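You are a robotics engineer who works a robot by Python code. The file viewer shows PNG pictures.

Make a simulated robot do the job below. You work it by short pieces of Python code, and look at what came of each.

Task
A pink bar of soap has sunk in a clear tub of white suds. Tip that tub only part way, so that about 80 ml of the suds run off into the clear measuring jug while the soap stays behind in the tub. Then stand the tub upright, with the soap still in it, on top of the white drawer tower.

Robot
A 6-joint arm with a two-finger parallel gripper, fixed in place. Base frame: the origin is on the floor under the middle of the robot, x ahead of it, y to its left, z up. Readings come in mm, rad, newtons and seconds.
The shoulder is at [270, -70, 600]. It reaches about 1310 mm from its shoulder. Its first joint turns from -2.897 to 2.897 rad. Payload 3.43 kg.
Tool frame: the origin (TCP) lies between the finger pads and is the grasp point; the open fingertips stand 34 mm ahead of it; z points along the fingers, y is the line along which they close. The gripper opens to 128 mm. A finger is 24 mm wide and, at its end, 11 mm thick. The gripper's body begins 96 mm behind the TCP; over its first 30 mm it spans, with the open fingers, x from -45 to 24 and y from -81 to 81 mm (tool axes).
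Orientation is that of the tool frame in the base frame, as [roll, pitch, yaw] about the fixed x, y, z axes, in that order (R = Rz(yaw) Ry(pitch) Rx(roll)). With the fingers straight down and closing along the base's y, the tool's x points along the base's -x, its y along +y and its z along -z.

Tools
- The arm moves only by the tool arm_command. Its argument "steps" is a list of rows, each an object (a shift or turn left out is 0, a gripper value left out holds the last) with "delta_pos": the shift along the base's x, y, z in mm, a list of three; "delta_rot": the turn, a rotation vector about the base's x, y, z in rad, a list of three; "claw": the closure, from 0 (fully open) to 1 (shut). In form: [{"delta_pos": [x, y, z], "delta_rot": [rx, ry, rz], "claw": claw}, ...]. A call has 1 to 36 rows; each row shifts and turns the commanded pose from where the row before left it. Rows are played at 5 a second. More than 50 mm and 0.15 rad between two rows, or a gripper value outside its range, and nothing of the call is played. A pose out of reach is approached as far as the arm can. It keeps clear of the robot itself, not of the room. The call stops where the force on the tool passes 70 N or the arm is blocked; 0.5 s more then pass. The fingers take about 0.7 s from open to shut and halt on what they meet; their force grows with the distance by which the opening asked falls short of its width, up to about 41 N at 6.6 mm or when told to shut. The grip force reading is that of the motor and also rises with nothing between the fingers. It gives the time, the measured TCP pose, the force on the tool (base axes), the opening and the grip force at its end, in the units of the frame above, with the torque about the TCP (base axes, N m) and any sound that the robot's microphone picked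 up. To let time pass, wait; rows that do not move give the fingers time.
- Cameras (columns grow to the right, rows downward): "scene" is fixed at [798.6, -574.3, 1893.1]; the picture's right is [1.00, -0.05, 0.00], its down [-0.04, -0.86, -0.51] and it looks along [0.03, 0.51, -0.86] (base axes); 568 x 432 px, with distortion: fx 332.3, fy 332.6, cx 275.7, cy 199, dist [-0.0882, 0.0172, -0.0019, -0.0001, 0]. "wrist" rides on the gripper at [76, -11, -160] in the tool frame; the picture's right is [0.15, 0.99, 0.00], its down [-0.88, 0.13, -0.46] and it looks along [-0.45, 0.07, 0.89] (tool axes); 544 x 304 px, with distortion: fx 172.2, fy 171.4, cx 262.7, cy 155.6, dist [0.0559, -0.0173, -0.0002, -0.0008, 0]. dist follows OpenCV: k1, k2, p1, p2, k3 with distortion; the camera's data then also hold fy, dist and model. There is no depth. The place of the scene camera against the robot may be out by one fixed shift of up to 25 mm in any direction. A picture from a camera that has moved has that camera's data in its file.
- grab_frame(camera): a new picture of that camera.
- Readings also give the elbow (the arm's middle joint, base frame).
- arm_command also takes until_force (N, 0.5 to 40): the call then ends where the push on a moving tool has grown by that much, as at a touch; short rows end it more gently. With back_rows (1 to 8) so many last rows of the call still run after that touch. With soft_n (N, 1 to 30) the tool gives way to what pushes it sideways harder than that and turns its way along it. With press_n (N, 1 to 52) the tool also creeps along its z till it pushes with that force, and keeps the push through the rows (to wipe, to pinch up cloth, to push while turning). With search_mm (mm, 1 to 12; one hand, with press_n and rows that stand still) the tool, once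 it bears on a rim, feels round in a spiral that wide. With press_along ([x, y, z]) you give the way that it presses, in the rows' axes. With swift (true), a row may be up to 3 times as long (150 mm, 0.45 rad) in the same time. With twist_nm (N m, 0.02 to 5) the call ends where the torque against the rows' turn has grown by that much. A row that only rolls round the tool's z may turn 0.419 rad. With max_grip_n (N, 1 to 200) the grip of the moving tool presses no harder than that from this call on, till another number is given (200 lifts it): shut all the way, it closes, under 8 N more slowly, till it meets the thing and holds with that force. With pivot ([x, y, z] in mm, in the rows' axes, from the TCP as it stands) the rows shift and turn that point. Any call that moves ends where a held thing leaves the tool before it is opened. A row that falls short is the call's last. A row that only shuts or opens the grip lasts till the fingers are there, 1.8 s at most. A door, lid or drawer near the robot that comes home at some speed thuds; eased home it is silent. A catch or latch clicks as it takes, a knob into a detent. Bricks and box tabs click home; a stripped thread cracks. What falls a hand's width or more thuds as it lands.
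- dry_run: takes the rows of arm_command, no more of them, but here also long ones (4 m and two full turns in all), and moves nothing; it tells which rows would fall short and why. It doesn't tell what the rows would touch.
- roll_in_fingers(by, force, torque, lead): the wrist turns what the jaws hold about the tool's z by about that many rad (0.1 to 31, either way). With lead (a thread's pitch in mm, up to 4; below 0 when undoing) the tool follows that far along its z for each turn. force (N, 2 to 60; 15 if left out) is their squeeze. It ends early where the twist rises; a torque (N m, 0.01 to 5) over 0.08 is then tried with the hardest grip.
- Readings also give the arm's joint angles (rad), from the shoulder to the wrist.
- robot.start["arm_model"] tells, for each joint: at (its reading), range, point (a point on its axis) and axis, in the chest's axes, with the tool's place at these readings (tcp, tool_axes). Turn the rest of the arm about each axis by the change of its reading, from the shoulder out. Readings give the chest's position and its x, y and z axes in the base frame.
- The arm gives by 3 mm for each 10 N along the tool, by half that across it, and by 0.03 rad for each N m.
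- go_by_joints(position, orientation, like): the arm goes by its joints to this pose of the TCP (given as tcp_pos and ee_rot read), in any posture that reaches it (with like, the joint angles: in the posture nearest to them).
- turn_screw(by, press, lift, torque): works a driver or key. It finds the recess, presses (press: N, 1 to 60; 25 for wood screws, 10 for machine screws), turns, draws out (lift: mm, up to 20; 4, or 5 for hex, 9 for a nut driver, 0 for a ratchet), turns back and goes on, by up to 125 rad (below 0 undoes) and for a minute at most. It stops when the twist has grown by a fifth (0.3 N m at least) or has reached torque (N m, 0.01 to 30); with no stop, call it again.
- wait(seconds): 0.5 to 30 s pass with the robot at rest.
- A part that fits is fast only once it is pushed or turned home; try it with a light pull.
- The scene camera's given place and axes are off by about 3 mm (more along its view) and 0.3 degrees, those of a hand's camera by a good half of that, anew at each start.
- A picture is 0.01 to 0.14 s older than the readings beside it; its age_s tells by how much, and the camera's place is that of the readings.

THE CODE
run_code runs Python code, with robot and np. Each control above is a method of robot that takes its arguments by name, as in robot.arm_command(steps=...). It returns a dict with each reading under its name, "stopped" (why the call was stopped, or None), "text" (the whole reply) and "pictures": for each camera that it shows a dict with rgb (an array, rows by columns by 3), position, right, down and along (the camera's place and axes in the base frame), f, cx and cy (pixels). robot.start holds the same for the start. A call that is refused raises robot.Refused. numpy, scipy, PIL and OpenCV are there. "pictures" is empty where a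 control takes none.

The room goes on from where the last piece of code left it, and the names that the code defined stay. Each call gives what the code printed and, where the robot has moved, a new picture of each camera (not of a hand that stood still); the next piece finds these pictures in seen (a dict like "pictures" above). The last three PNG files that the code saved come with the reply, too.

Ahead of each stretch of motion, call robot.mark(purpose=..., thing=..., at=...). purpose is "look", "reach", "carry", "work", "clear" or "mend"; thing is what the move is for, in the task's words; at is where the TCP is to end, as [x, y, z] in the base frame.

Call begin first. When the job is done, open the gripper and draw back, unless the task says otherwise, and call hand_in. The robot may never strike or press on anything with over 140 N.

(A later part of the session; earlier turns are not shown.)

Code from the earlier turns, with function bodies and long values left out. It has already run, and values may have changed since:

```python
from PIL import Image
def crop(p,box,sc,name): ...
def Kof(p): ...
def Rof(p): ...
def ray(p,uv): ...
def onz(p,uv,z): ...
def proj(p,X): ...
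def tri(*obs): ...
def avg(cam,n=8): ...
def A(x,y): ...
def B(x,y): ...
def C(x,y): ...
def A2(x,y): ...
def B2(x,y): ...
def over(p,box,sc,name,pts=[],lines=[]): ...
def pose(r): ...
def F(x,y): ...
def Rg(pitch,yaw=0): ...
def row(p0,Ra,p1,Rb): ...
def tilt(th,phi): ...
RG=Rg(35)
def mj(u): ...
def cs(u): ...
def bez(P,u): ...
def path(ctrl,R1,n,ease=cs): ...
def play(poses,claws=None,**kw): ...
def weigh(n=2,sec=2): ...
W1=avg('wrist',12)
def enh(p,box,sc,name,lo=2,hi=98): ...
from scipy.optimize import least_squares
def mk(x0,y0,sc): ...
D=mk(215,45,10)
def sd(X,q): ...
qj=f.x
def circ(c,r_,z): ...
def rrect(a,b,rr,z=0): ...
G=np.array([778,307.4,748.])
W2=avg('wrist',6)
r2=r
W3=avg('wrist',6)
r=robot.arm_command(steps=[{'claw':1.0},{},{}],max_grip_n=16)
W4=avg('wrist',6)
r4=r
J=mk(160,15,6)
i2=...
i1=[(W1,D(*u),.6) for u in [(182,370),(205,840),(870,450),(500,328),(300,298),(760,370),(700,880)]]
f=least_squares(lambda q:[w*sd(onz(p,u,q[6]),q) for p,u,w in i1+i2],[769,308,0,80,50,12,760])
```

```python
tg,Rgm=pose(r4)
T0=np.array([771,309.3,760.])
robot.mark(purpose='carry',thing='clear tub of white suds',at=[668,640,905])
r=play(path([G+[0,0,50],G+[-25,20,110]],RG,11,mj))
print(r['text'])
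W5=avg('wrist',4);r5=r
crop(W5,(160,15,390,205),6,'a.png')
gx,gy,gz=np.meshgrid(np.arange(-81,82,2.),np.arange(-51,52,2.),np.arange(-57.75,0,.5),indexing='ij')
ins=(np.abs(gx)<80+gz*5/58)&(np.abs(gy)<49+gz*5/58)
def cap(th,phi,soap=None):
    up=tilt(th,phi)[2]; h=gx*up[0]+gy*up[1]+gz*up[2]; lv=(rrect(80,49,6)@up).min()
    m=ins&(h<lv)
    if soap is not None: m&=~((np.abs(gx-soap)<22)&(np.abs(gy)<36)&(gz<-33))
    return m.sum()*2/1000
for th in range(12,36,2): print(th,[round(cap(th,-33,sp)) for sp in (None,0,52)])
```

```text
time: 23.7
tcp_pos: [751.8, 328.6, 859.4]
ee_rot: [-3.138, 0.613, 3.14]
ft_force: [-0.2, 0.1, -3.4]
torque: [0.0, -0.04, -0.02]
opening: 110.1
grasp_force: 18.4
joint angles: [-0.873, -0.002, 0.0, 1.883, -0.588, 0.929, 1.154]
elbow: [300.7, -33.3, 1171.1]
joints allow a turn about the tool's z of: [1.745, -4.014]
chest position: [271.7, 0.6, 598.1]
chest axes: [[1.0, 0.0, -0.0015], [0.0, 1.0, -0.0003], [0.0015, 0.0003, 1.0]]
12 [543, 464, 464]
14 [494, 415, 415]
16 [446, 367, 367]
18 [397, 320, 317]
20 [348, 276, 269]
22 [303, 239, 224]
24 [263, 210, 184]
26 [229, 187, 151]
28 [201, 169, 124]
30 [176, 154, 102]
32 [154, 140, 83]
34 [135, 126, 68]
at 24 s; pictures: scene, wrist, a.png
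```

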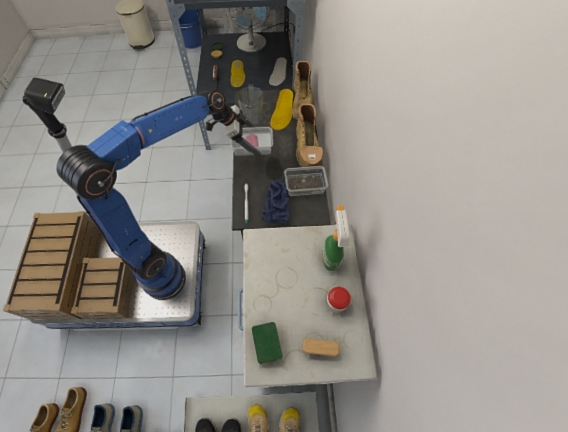

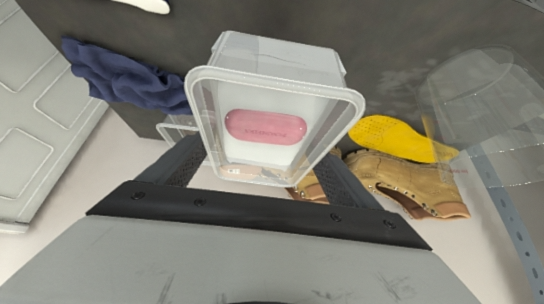

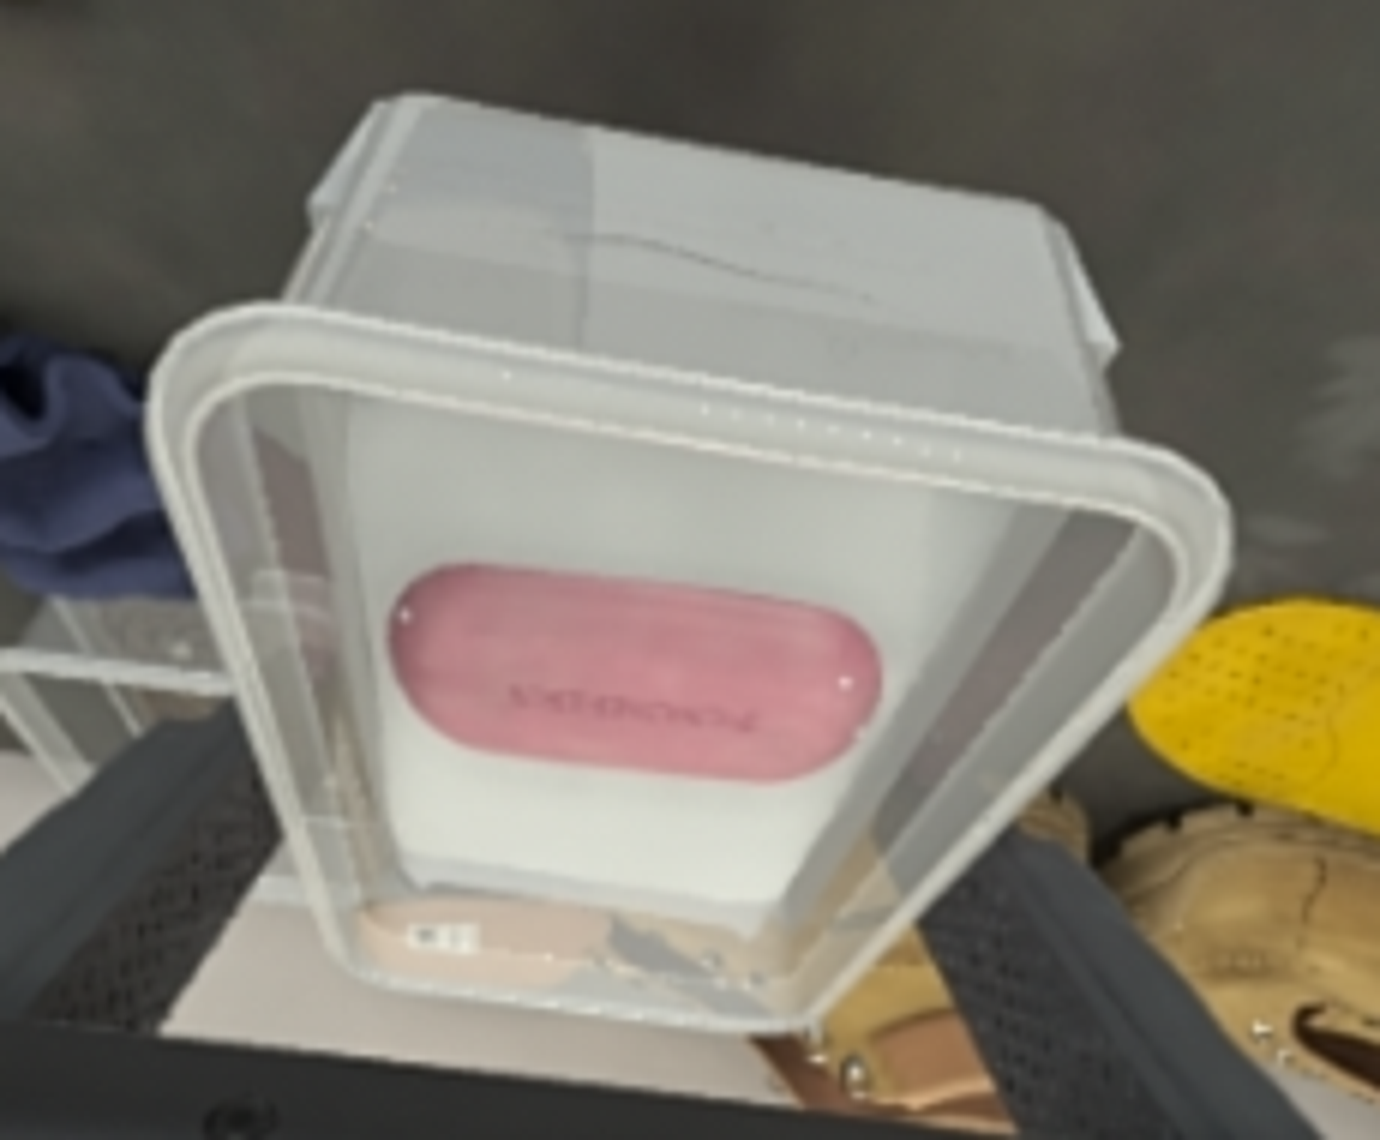

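```python
over(W5,(400,30,544,210),6,'a.png',lines=[circ(qj,qj[2],qj[3]),circ(qj,46.5,704)])
enh(W5,(400,30,544,210),6,'b.png')
# tub points relative to the TCP (commanded orientation RG = tub level)
off=T0-tg
lip=off+np.array([80,-49,0])
def dense(P,n=8): return np.vstack([np.linspace(a,b,n) for a,b in zip(P,P[1:])])
body=np.vstack([dense(rrect(81+z/10,52+z/10,10,z),30) for z in (-60,-50,-40,-30,-20,-10,0)]+[np.array([[x,y,-60] for x in range(-72,73,4) for y in range(-44,45,4)])])+off
fing=np.array([RG@np.array([x,y,z]) for x in(-12,0,12) for y in(-67,-55,55,67) for z in(34,20,0)])
body=np.vstack([body,fing])
JR=circ(qj,59,846)
PHI=-33; dv=np.array([np.cos(np.radians(PHI)),np.sin(np.radians(PHI)),0])
def lipz(th): return np.interp(th,[0,15,22,30,45],[924,912,903,897,895])
def pour(th):
    T=tilt(th,PHI); L=np.array([739.5,597.5,lipz(th)])+dv*3
    return L-T@lip,T@RG
for th in (0,10,15,20,22,25,30,35,40):
    p,Rr=pour(th); Bp=body@tilt(th,PHI).T+p
    print(th,p.round(1),np.linalg.norm(Bp[:,None]-JR[None],axis=2).min().round(1))
```

```text
0 [667.8 645.1 914.5] 18.0
10 [667.6 645.2 922.1] 16.8
15 [668.3 644.8 925.9] 16.3
20 [669.6 643.9 927.1] 13.4
22 [670.3 643.5 927.5] 12.3
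25 [671.4 642.7 929.8] 12.2
30 [673.8 641.2 933.3] 12.0
35 [676.7 639.3 939.6] 14.5
40 [680.2 637.  945.6] 16.7
at 24 s; pictures: a.png, b.png
```

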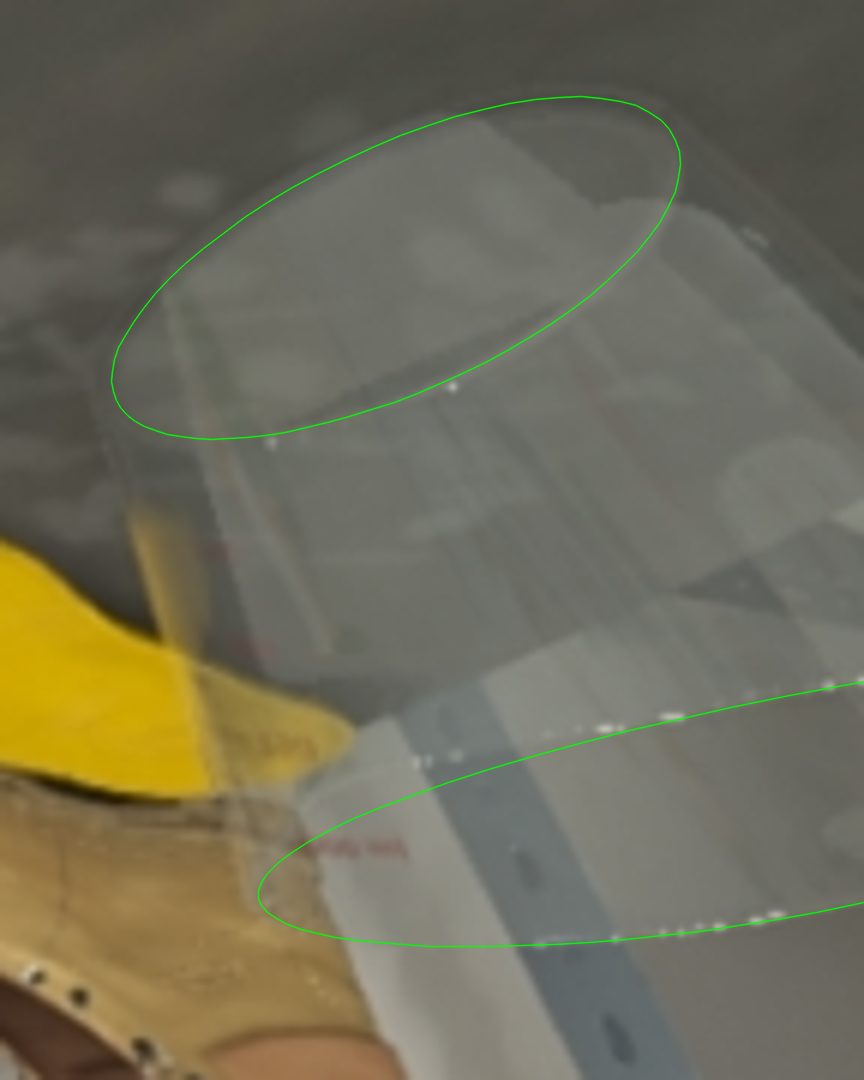

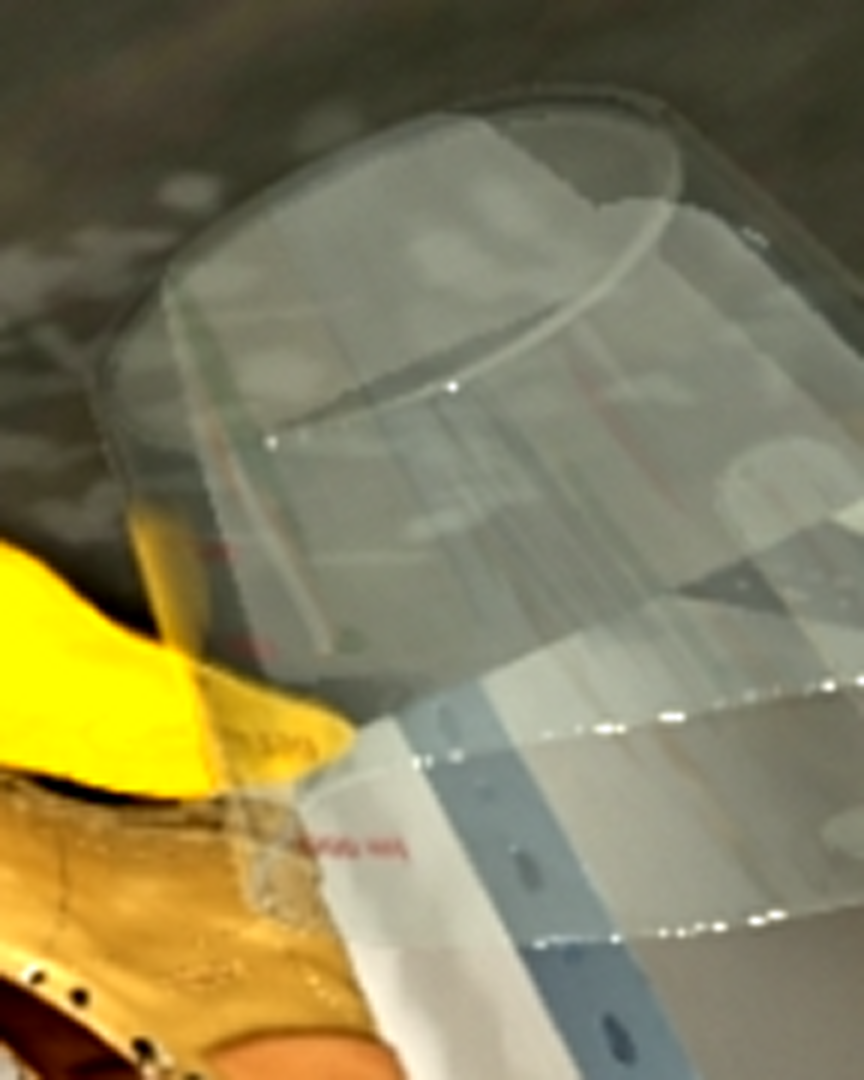

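```python
pe,Re=pour(14)
n=22
ps=path([[742,337,950],[672,440,945],pe],RG,n,mj)
ps=[(p,tilt(14*mj(np.clip(((i+1)/n-.5)/.5,0,1)),PHI)@RG) for i,(p,_) in enumerate(ps)]
JR2=np.vstack([JR,circ([738,540],16,848),circ([742,670],25,846)])
cl=[np.linalg.norm((body@(Rr@RG.T).T+p)[:,None]-JR2[None],axis=2).min().round() for p,Rr in ps]
print(cl)
assert min(cl)>=12
robot.mark(purpose='carry',thing='clear tub of white suds to the measuring jug',at=pe.round(1).tolist())
r=play(ps); print(r['text'])
W6=avg('wrist',4);S6=avg('scene',4);r6=r
over(W6,(140,0,410,210),5,'a.png',lines=[circ(qj,qj[2],qj[3])])
crop(S6,(190,50,310,140),10,'b.png')
```

```text
[np.float64(130.0), np.float64(130.0), np.float64(129.0), np.float64(129.0), np.float64(126.0), np.float64(123.0), np.float64(116.0), np.float64(108.0), np.float64(96.0), np.float64(83.0), np.float64(70.0), np.float64(52.0), np.float64(39.0), np.float64(36.0), np.float64(32.0), np.float64(26.0), np.float64(21.0), np.float64(24.0), np.float64(20.0), np.float64(17.0), np.float64(16.0), np.float64(16.0)]
time: 29.1
tcp_pos: [666.9, 645.1, 926.0]
ee_rot: [3.0, 0.403, 3.069]
ft_force: [-0.7, -0.2, -3.7]
torque: [0.0, -0.02, 0.03]
opening: 110.5
grasp_force: 18.2
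joint angles: [-1.166, 0.391, 0.0, 1.18, -0.342, 1.307, 1.255]
elbow: [372.7, 165.6, 1113.3]
joints allow a turn about the tool's z of: [1.745, -4.189]
chest position: [270.5, 1.1, 599.0]
chest axes: [[1.0, 0.0, -0.0016], [0.0, 1.0, -0.0015], [0.0016, 0.0015, 1.0]]
at 31 s; pictures: scene, wrist, a.png, b.png
```

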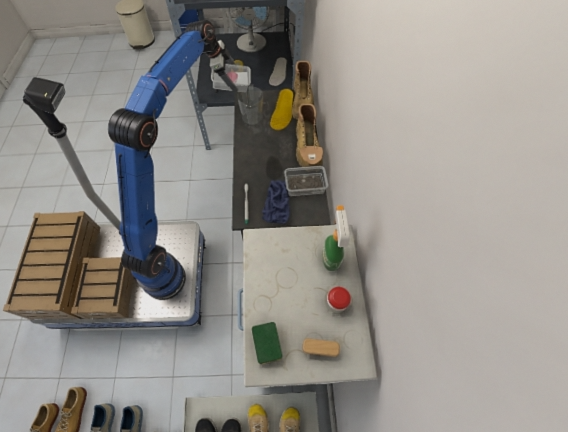

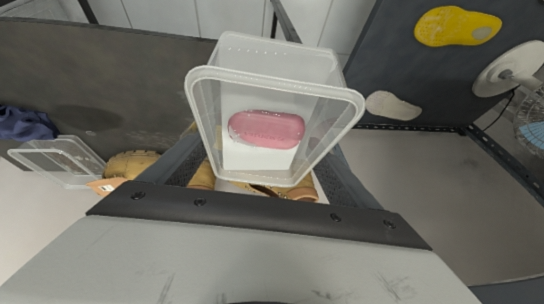

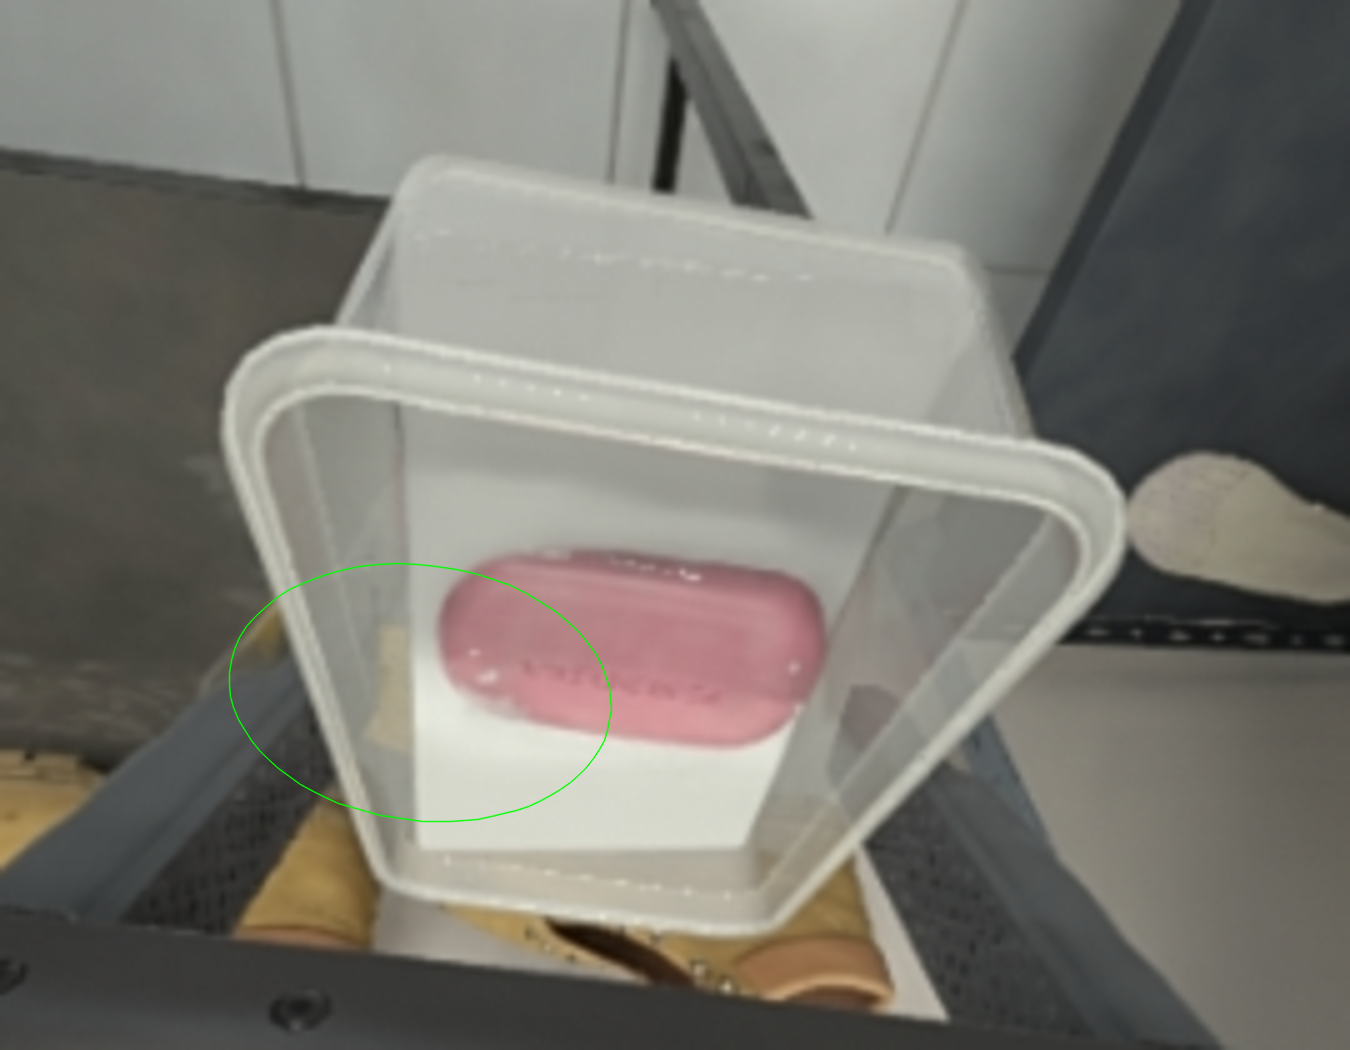

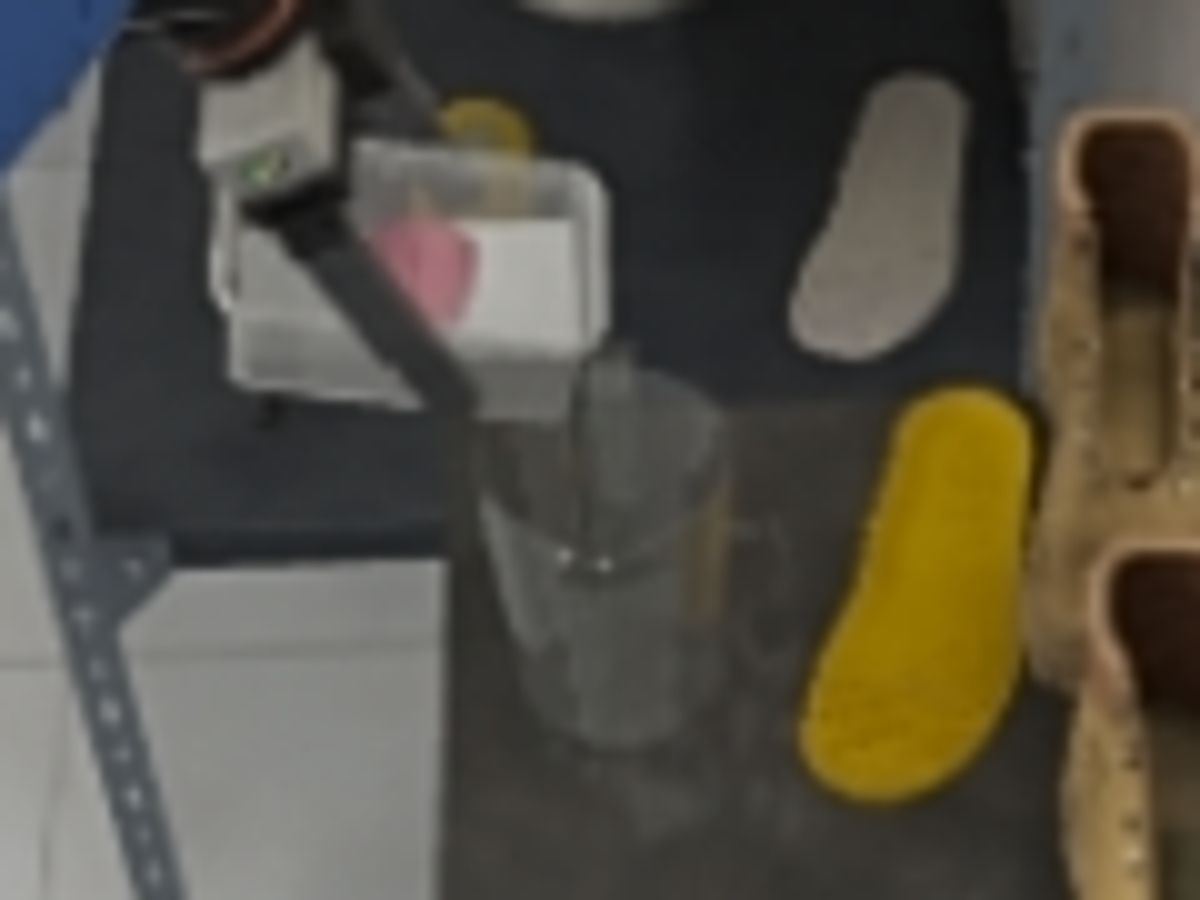

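```python
fA,rA=weigh(4,5)
print(fA)
W6=avg('wrist',8)
def tubpose(r):
    t_,R_=pose(r); Rt=R_@Rgm.T; return t_+Rt@off,Rt
def tiltof(r):
    up=tubpose(r)[1][2]; return np.degrees(np.arccos(up[2])).round(2),np.degrees(np.arctan2(-up[1],-up[0])).round(1)
print(tiltof(rA))
def ontub(p,r,uv,axis,val):
    c,Rt=tubpose(r);o,d=ray(p,uv);o=(o-c)@Rt;d=d@Rt; return o+d*(val-o[axis])/d[axis]
Kc=mk(140,0,5)
for xw in (78,80,82):
    print(xw,[ontub(W6,rA,Kc(*u),0,xw).round(1) for u in [(418,850),(745,847),(447,861),(727,893),(560,898)]])
print([ontub(W6,rA,Kc(*u),2,0).round(1) for u in [(560,898),(560,915),(640,433),(262,440),(1082,555)]])
crop(W6,(200,130,310,195),12,'a.png')
```

```text
54.0 [667.0, 645.0, 925.7] [3.0, 0.403, 3.069] [[-0.06, 0.02, -3.63], [-0.01, 0.04, -3.61], [-0.01, -0.09, -3.77], [0.08, 0.14, -3.64]] torque [0.03, -0.01, 0.02]
[ 3.46944695e-18  2.75000000e-02 -3.66250000e+00]
(np.float64(14.04), np.float64(-33.4))
78 [array([ 78. , -47.4, -13.5]), array([ 78. ,  44.9, -27.3]), array([ 78. , -39. , -11.3]), array([ 78. ,  40. , -12.3]), array([78. , -6.7, -4.6])]
80 [array([ 80. , -47.8, -14.3]), array([ 80. ,  45.4, -28.2]), array([ 80. , -39.3, -12.1]), array([ 80. ,  40.4, -13.1]), array([80. , -6.7, -5.3])]
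82 [array([ 82. , -48.1, -15.1]), array([ 82. ,  45.9, -29.1]), array([ 82. , -39.6, -12.9]), array([ 82. ,  40.9, -13.9]), array([82. , -6.7, -6.1])]
[array([65.1, -6.9,  0. ]), array([78.7, -6.1,  0. ]), array([-84.,  -7.,   0.]), array([-74.5, -48.9,   0. ]), array([-76.2,  46.8,   0. ])]
at 56 s; pictures: scene, wrist, a.png
```

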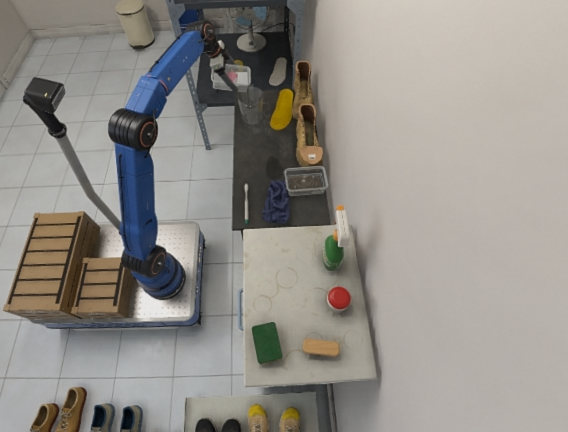

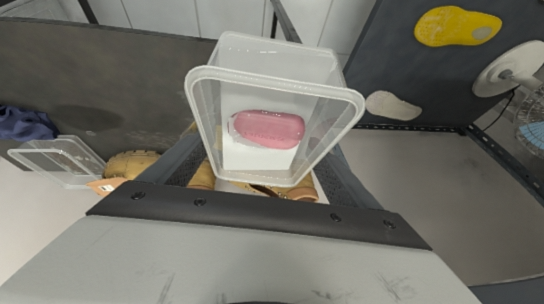

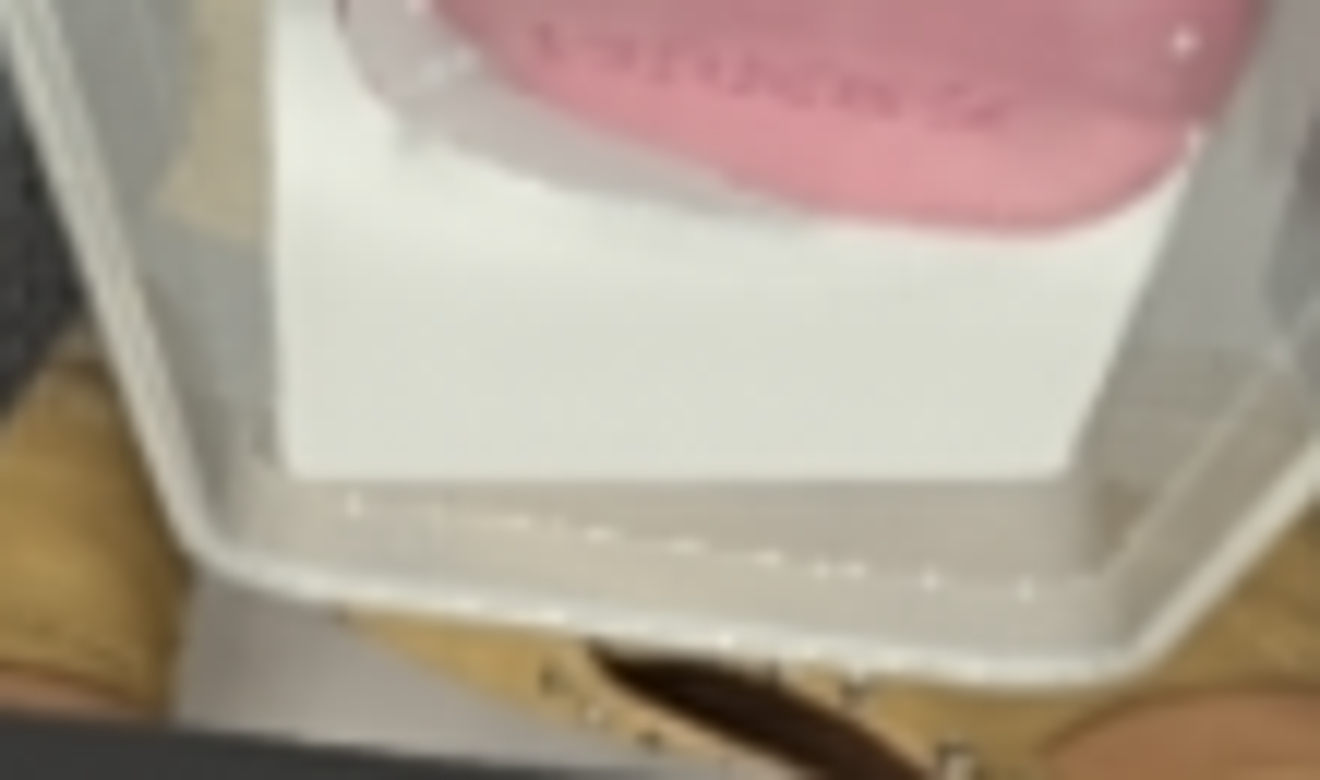

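```python
TH=14
def tip(th1,n,hold=0):
    global TH
    ps=[pour(TH+(th1-TH)*cs((i+1)/n)) for i in range(n)]; ps+= [ps[-1]]*hold
    r=play(ps); TH=th1; return r
def both(name,S=None,W=None):
    S=S or robot.grab_frame(camera='scene')['pictures']['scene'];W=W or robot.grab_frame(camera='wrist')['pictures']['wrist']
    a=Image.fromarray(S['rgb']).crop((205,50,280,135)).resize((750,850),Image.BICUBIC)
    b=Image.fromarray(W['rgb']).crop((170,25,340,195)).resize((850,850),Image.BICUBIC)
    im=Image.new('RGB',(1600,850));im.paste(a,(0,0));im.paste(b,(750,0));im.save(name)
robot.mark(purpose='work',thing='tip the tub: 80 ml of suds into the measuring jug',at=pour(26)[0].round(1).tolist())
r=tip(23.5,14); print(r['text'],tiltof(r))
both('a.png',r['pictures'].get('scene'),r['pictures'].get('wrist'))
r=robot.wait(seconds=2);print(r['mean force'])
both('b.png')
```

```text
time: 59.1
tcp_pos: [669.1, 644.4, 929.9]
ee_rot: [2.921, 0.261, 3.045]
ft_force: [-0.6, 0.0, -3.5]
torque: [-0.01, 0.01, -0.04]
opening: 110.5
grasp_force: 18.3
joint angles: [-1.11, 0.38, 0.0, 1.171, -0.164, 1.29, 1.201]
elbow: [383.5, 158.0, 1114.1]
joints allow a turn about the tool's z of: [1.745, -4.189]
chest position: [270.6, 1.1, 598.9]
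chest axes: [[1.0, 0.0, -0.0016], [0.0, 1.0, -0.0014], [0.0016, 0.0014, 1.0]] (np.float64(23.23), np.float64(-33.1))
[0.0, 0.08, -3.19]
at 63 s; pictures: scene, wrist, a.png, b.png
```

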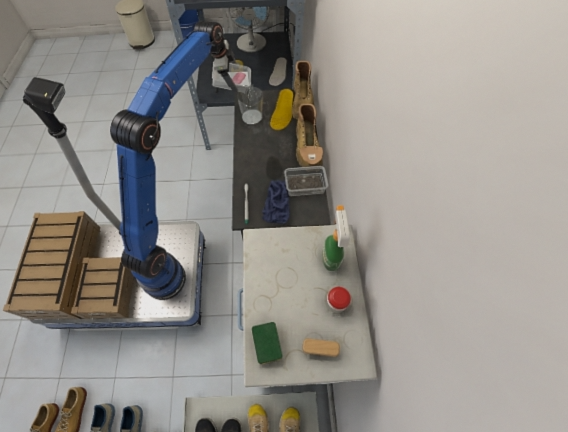

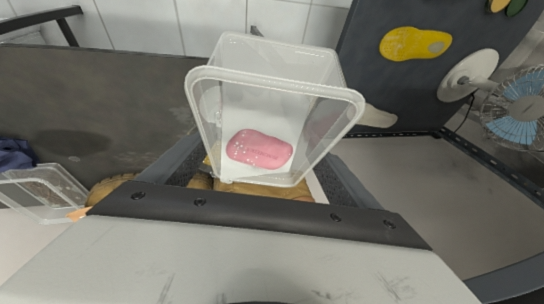

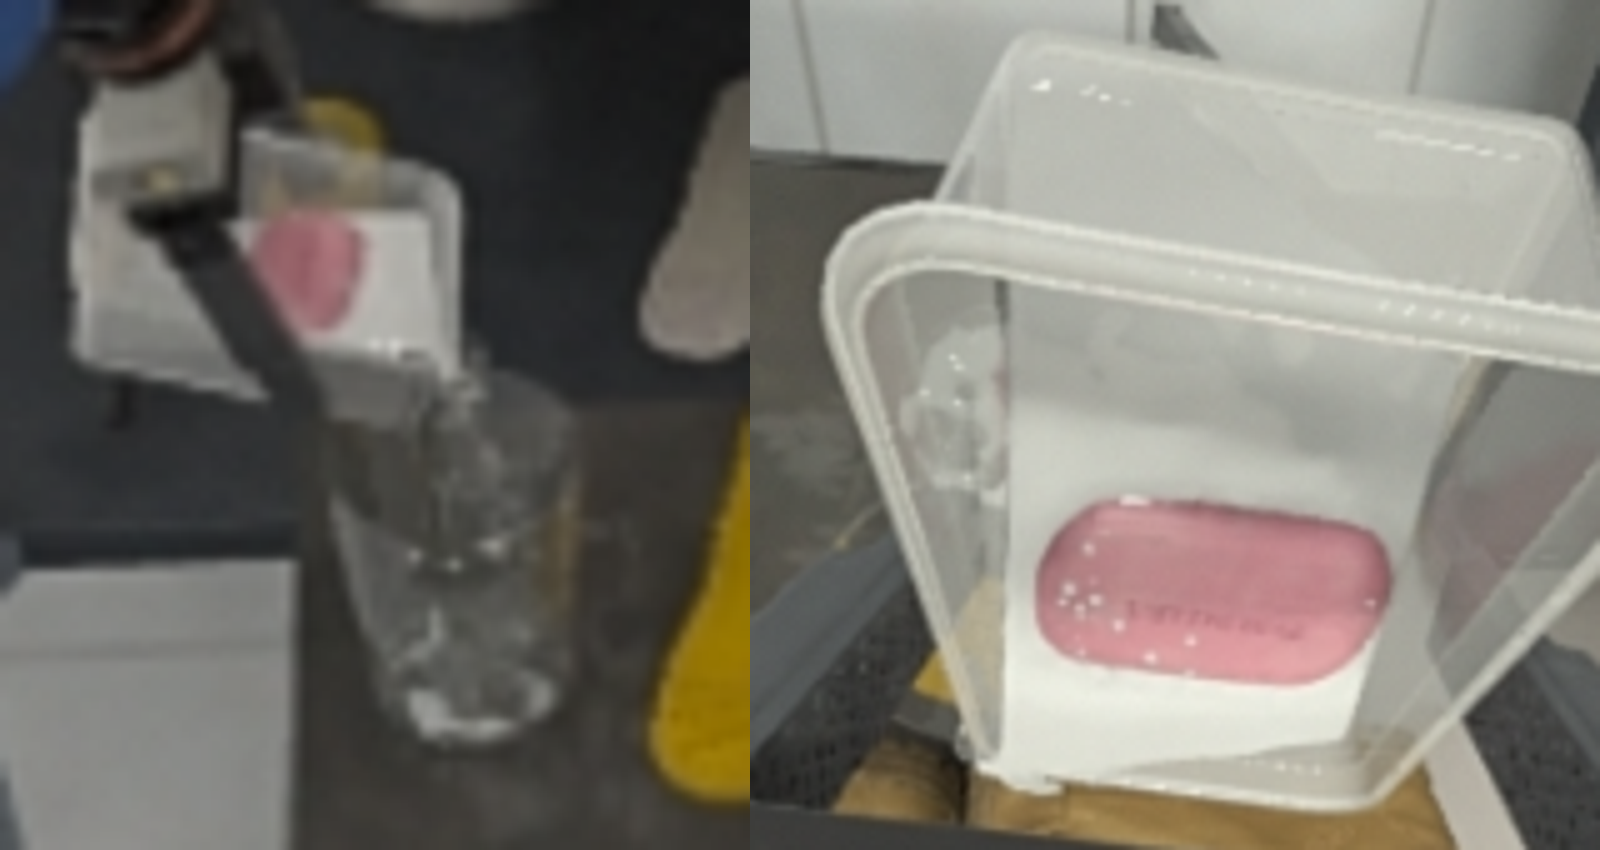

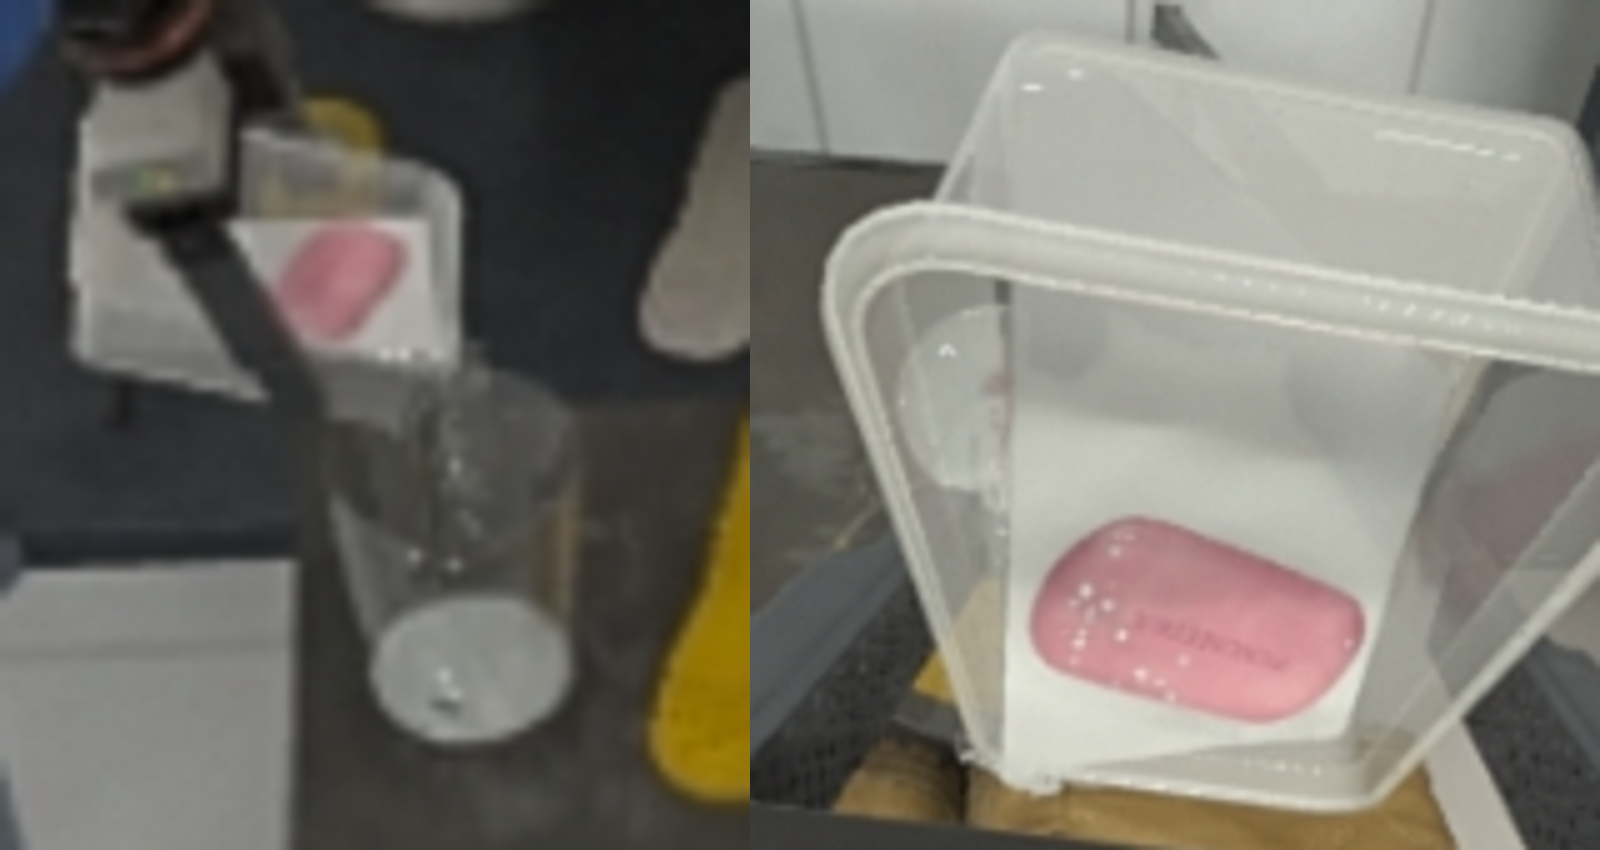

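```python
log=[]
for i in range(3):
    r=robot.wait(seconds=3);log.append(r['mean force'][2]);print(r['time'],r['mean force'],tiltof(r))
    if np.mean(log[-2:])-fA[2]>0.85:
        r=tip(17,5);print('tipped back');break
both('a.png')
```

```text
68.1 [-0.04, 0.02, -3.0] (np.float64(23.23), np.float64(-33.1))
71.3 [-0.03, -0.01, -3.1] (np.float64(23.23), np.float64(-33.1))
74.4 [-0.12, 0.16, -2.98] (np.float64(23.23), np.float64(-33.1))
at 75 s; pictures: scene, wrist, a.png
```

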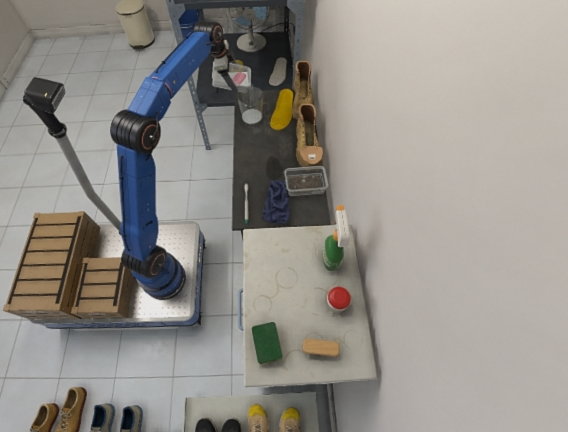

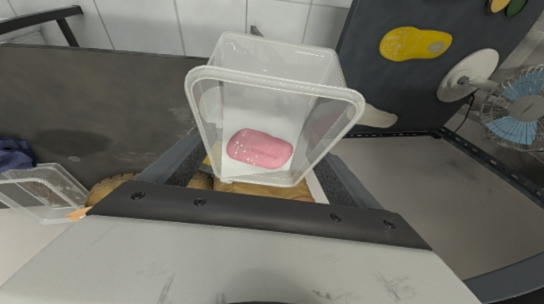

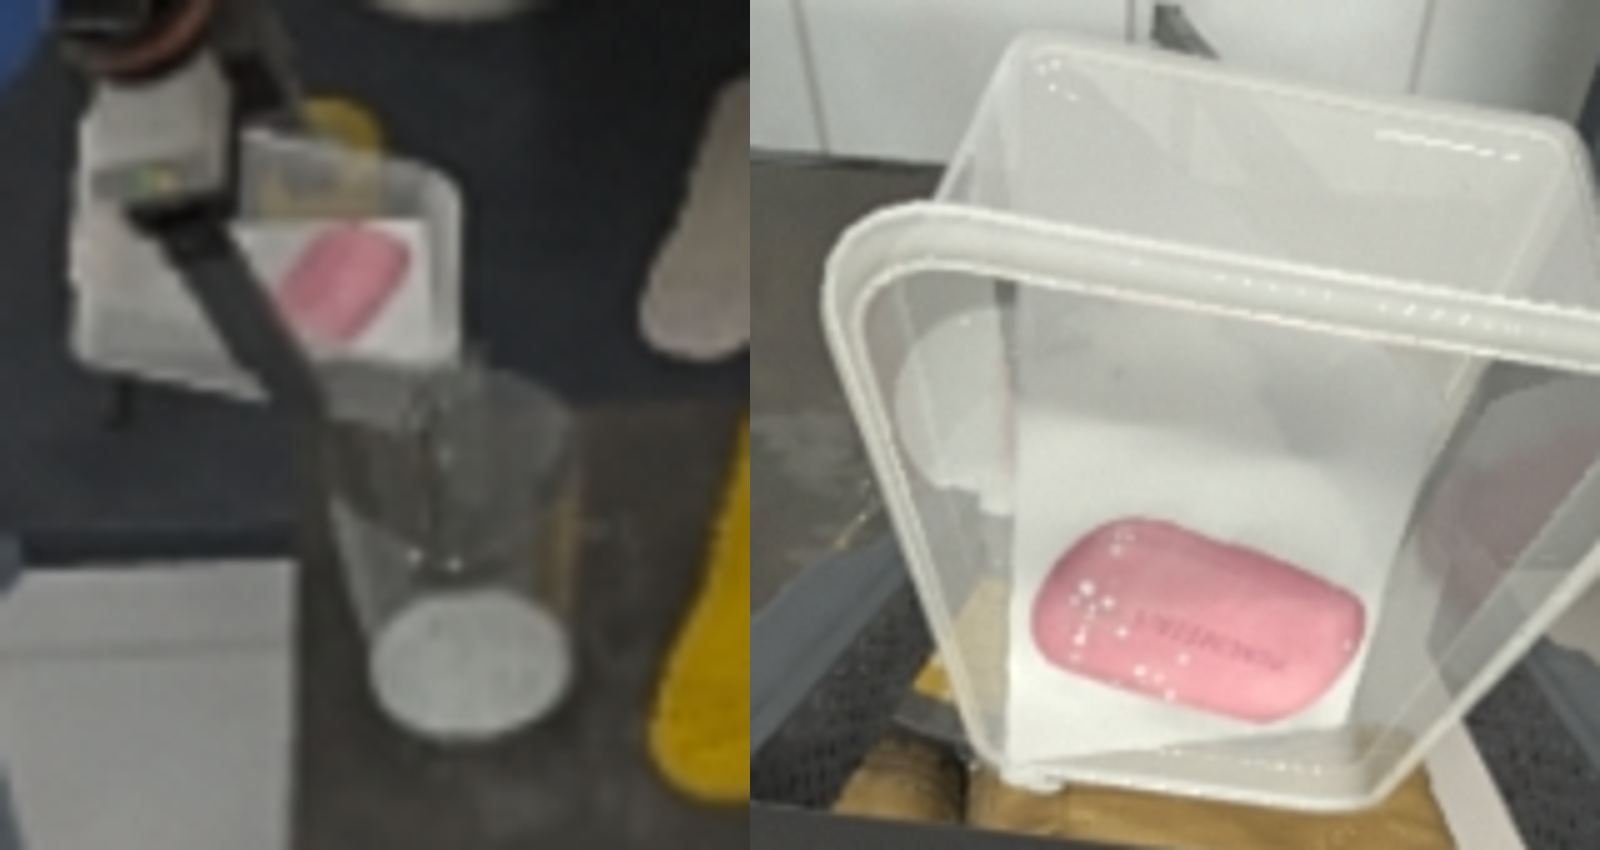

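```python
fB,rB=weigh(3,5)
print((fB[2]-fA[2])/9.81*1000)
S7=avg('scene',8);W7=avg('wrist',8)
both('a.png',S7,W7)
over(S7,(232,95,272,130),25,'b.png',lines=[circ(qj,46.5,704),circ(qj,47.3,714)])
```

```text
92.9 [669.0, 644.4, 930.0] [2.921, 0.261, 3.045] [[-0.04, -0.01, -3.24], [-0.03, 0.06, -2.88], [-0.06, -0.14, -2.9]] torque [0.02, 0.06, 0.02]
66.85355079850497
at 97 s; pictures: scene, wrist, a.png, b.png
```

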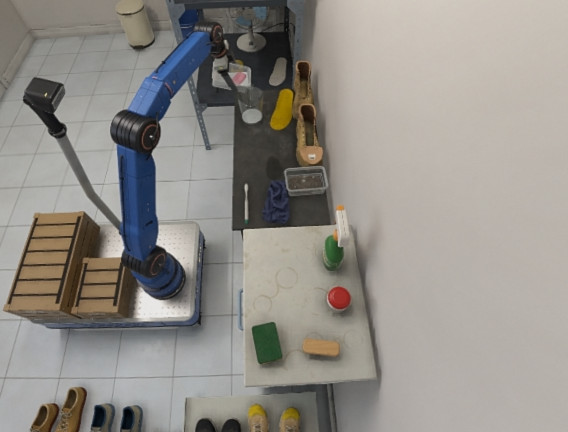

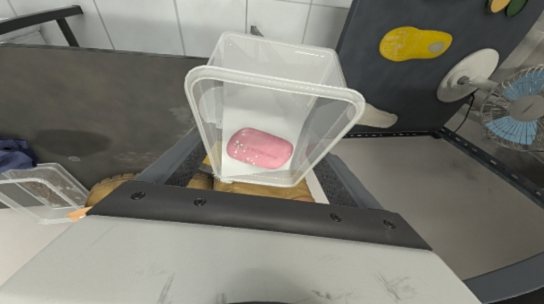

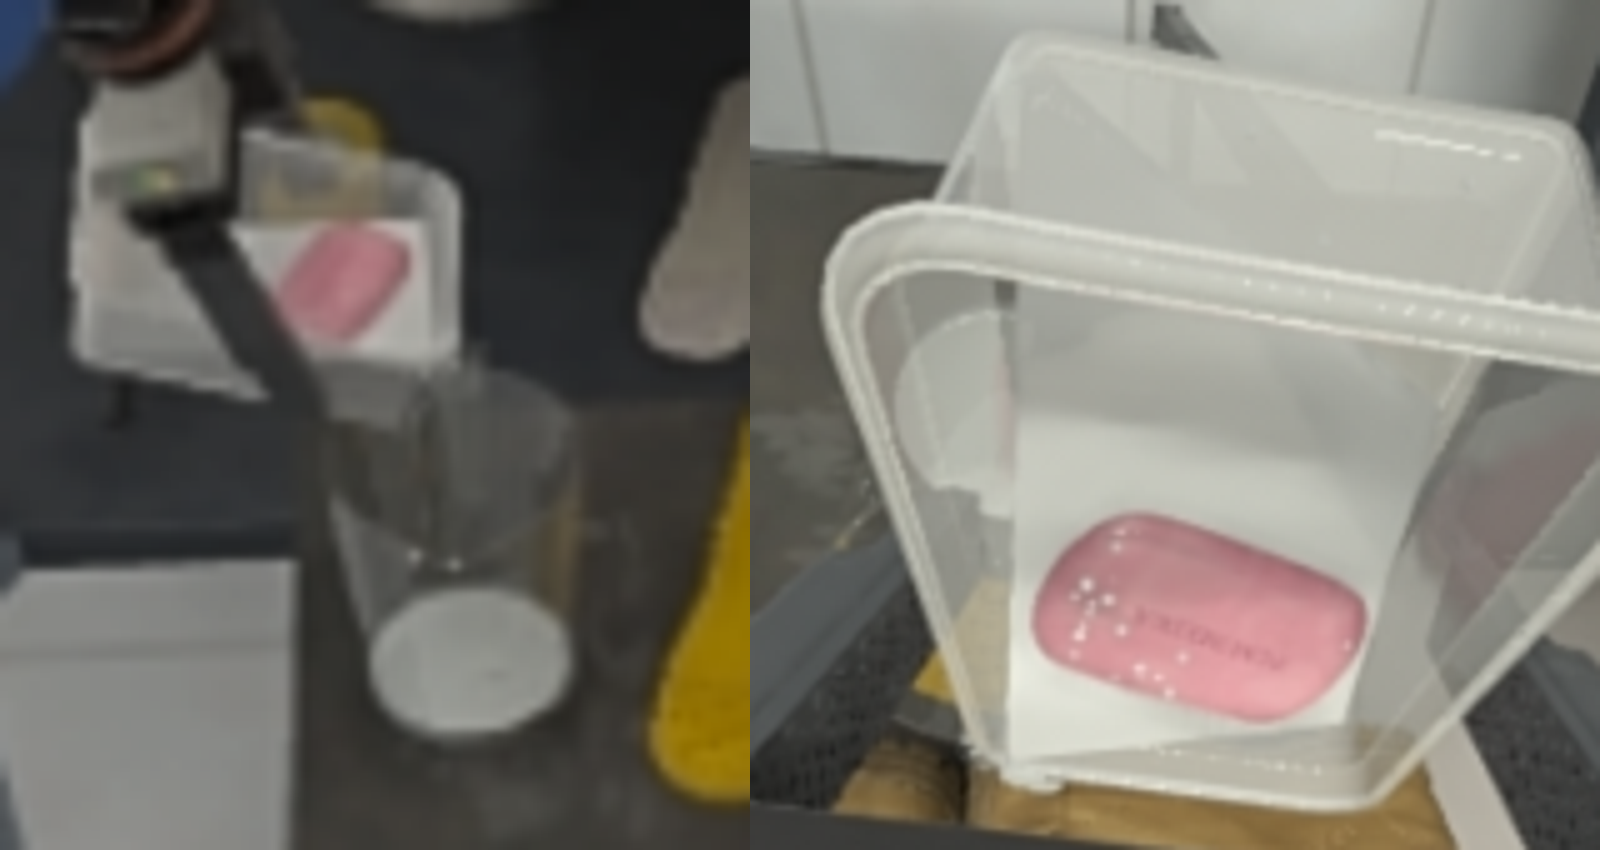

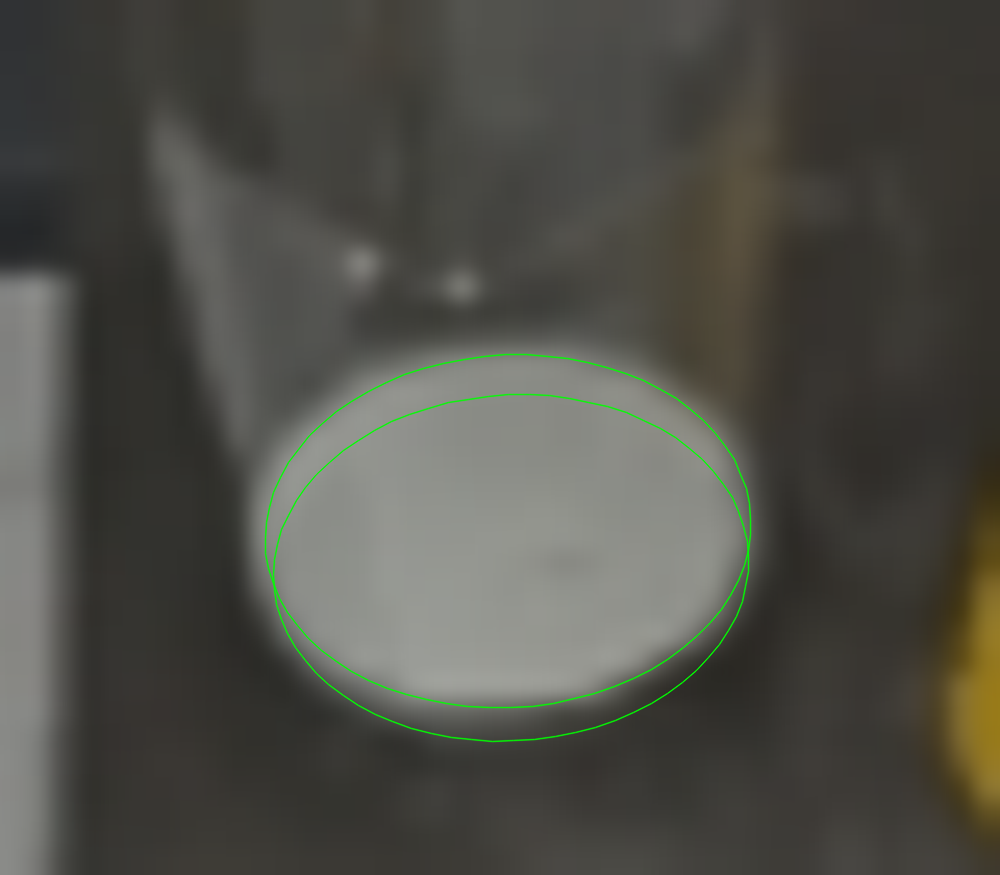

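```python
def Wc(x,y): return mk(170,25,5)(x-750,y)
Z=mk(200,130,12)
crop(W7,(200,130,310,195),12,'a.png')
gx,gy,gz=np.meshgrid(np.arange(-85,86,1.),np.arange(-53,54,1.),np.arange(-58.25,0,.5),indexing='ij')
ins=(np.abs(gx+1)<79+gz*4/58)&(np.abs(gy+1)<48.5+gz*4/58)
def gross(r,P):
    up=tubpose(r)[1][2]; h=gx*up[0]+gy*up[1]+gz*up[2]; lv=np.mean([p@up for p in P]); print([round(p@up,1) for p in P])
    return ins&(h<lv)
def soap(cx,cy,yaw):
    c,s_=np.cos(yaw),np.sin(yaw);u=c*(gx-cx)+s_*(gy-cy);v=-s_*(gx-cx)+c*(gy-cy)
    return (np.abs(u/25)**3+np.abs(v/42)**3)**(4/3)+np.abs((gz+44.5)/14)**4<1
m1=gross(rA,[ontub(W6,rA,Z(*u),0,77) for u in [(295,478),(700,478),(1060,473)]])
m2=gross(rB,[ontub(W7,rB,Wc(*u),0,77) for u in [(1340,724),(1200,738),(1080,752)]])
print('soap now',ontub(W7,rB,Wc(1205,640),2,-30.5).round(),'before',ontub(W2,r2,J(635,716),2,-30.5).round())
s1=soap(3,0,0);s2=soap(38,-3,-.6)
print('gross',m1.sum()/2000,m2.sum()/2000,'soap',s1.sum()/2000,(s1&m1).sum()/2000,(s2&m2).sum()/2000)
print('soap 3D',(tri((W7,Wc(1205,632)),(S7,mk(205,50,10)(345,278)))[0]-tubpose(rB)[0])@tubpose(rB)[1])
```

```text
[np.float64(-34.9), np.float64(-35.0), np.float64(-35.8)]
[np.float64(-40.2), np.float64(-39.7), np.float64(-38.8)]
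soap now [ 46.  -1. -30.] before [  2.   0. -30.]
gross 305.886 237.067 soap 90.49 74.971 87.335
soap 3D [ 38.2002885   -0.95380436 -27.0670157 ]
at 97 s; pictures: a.png
```

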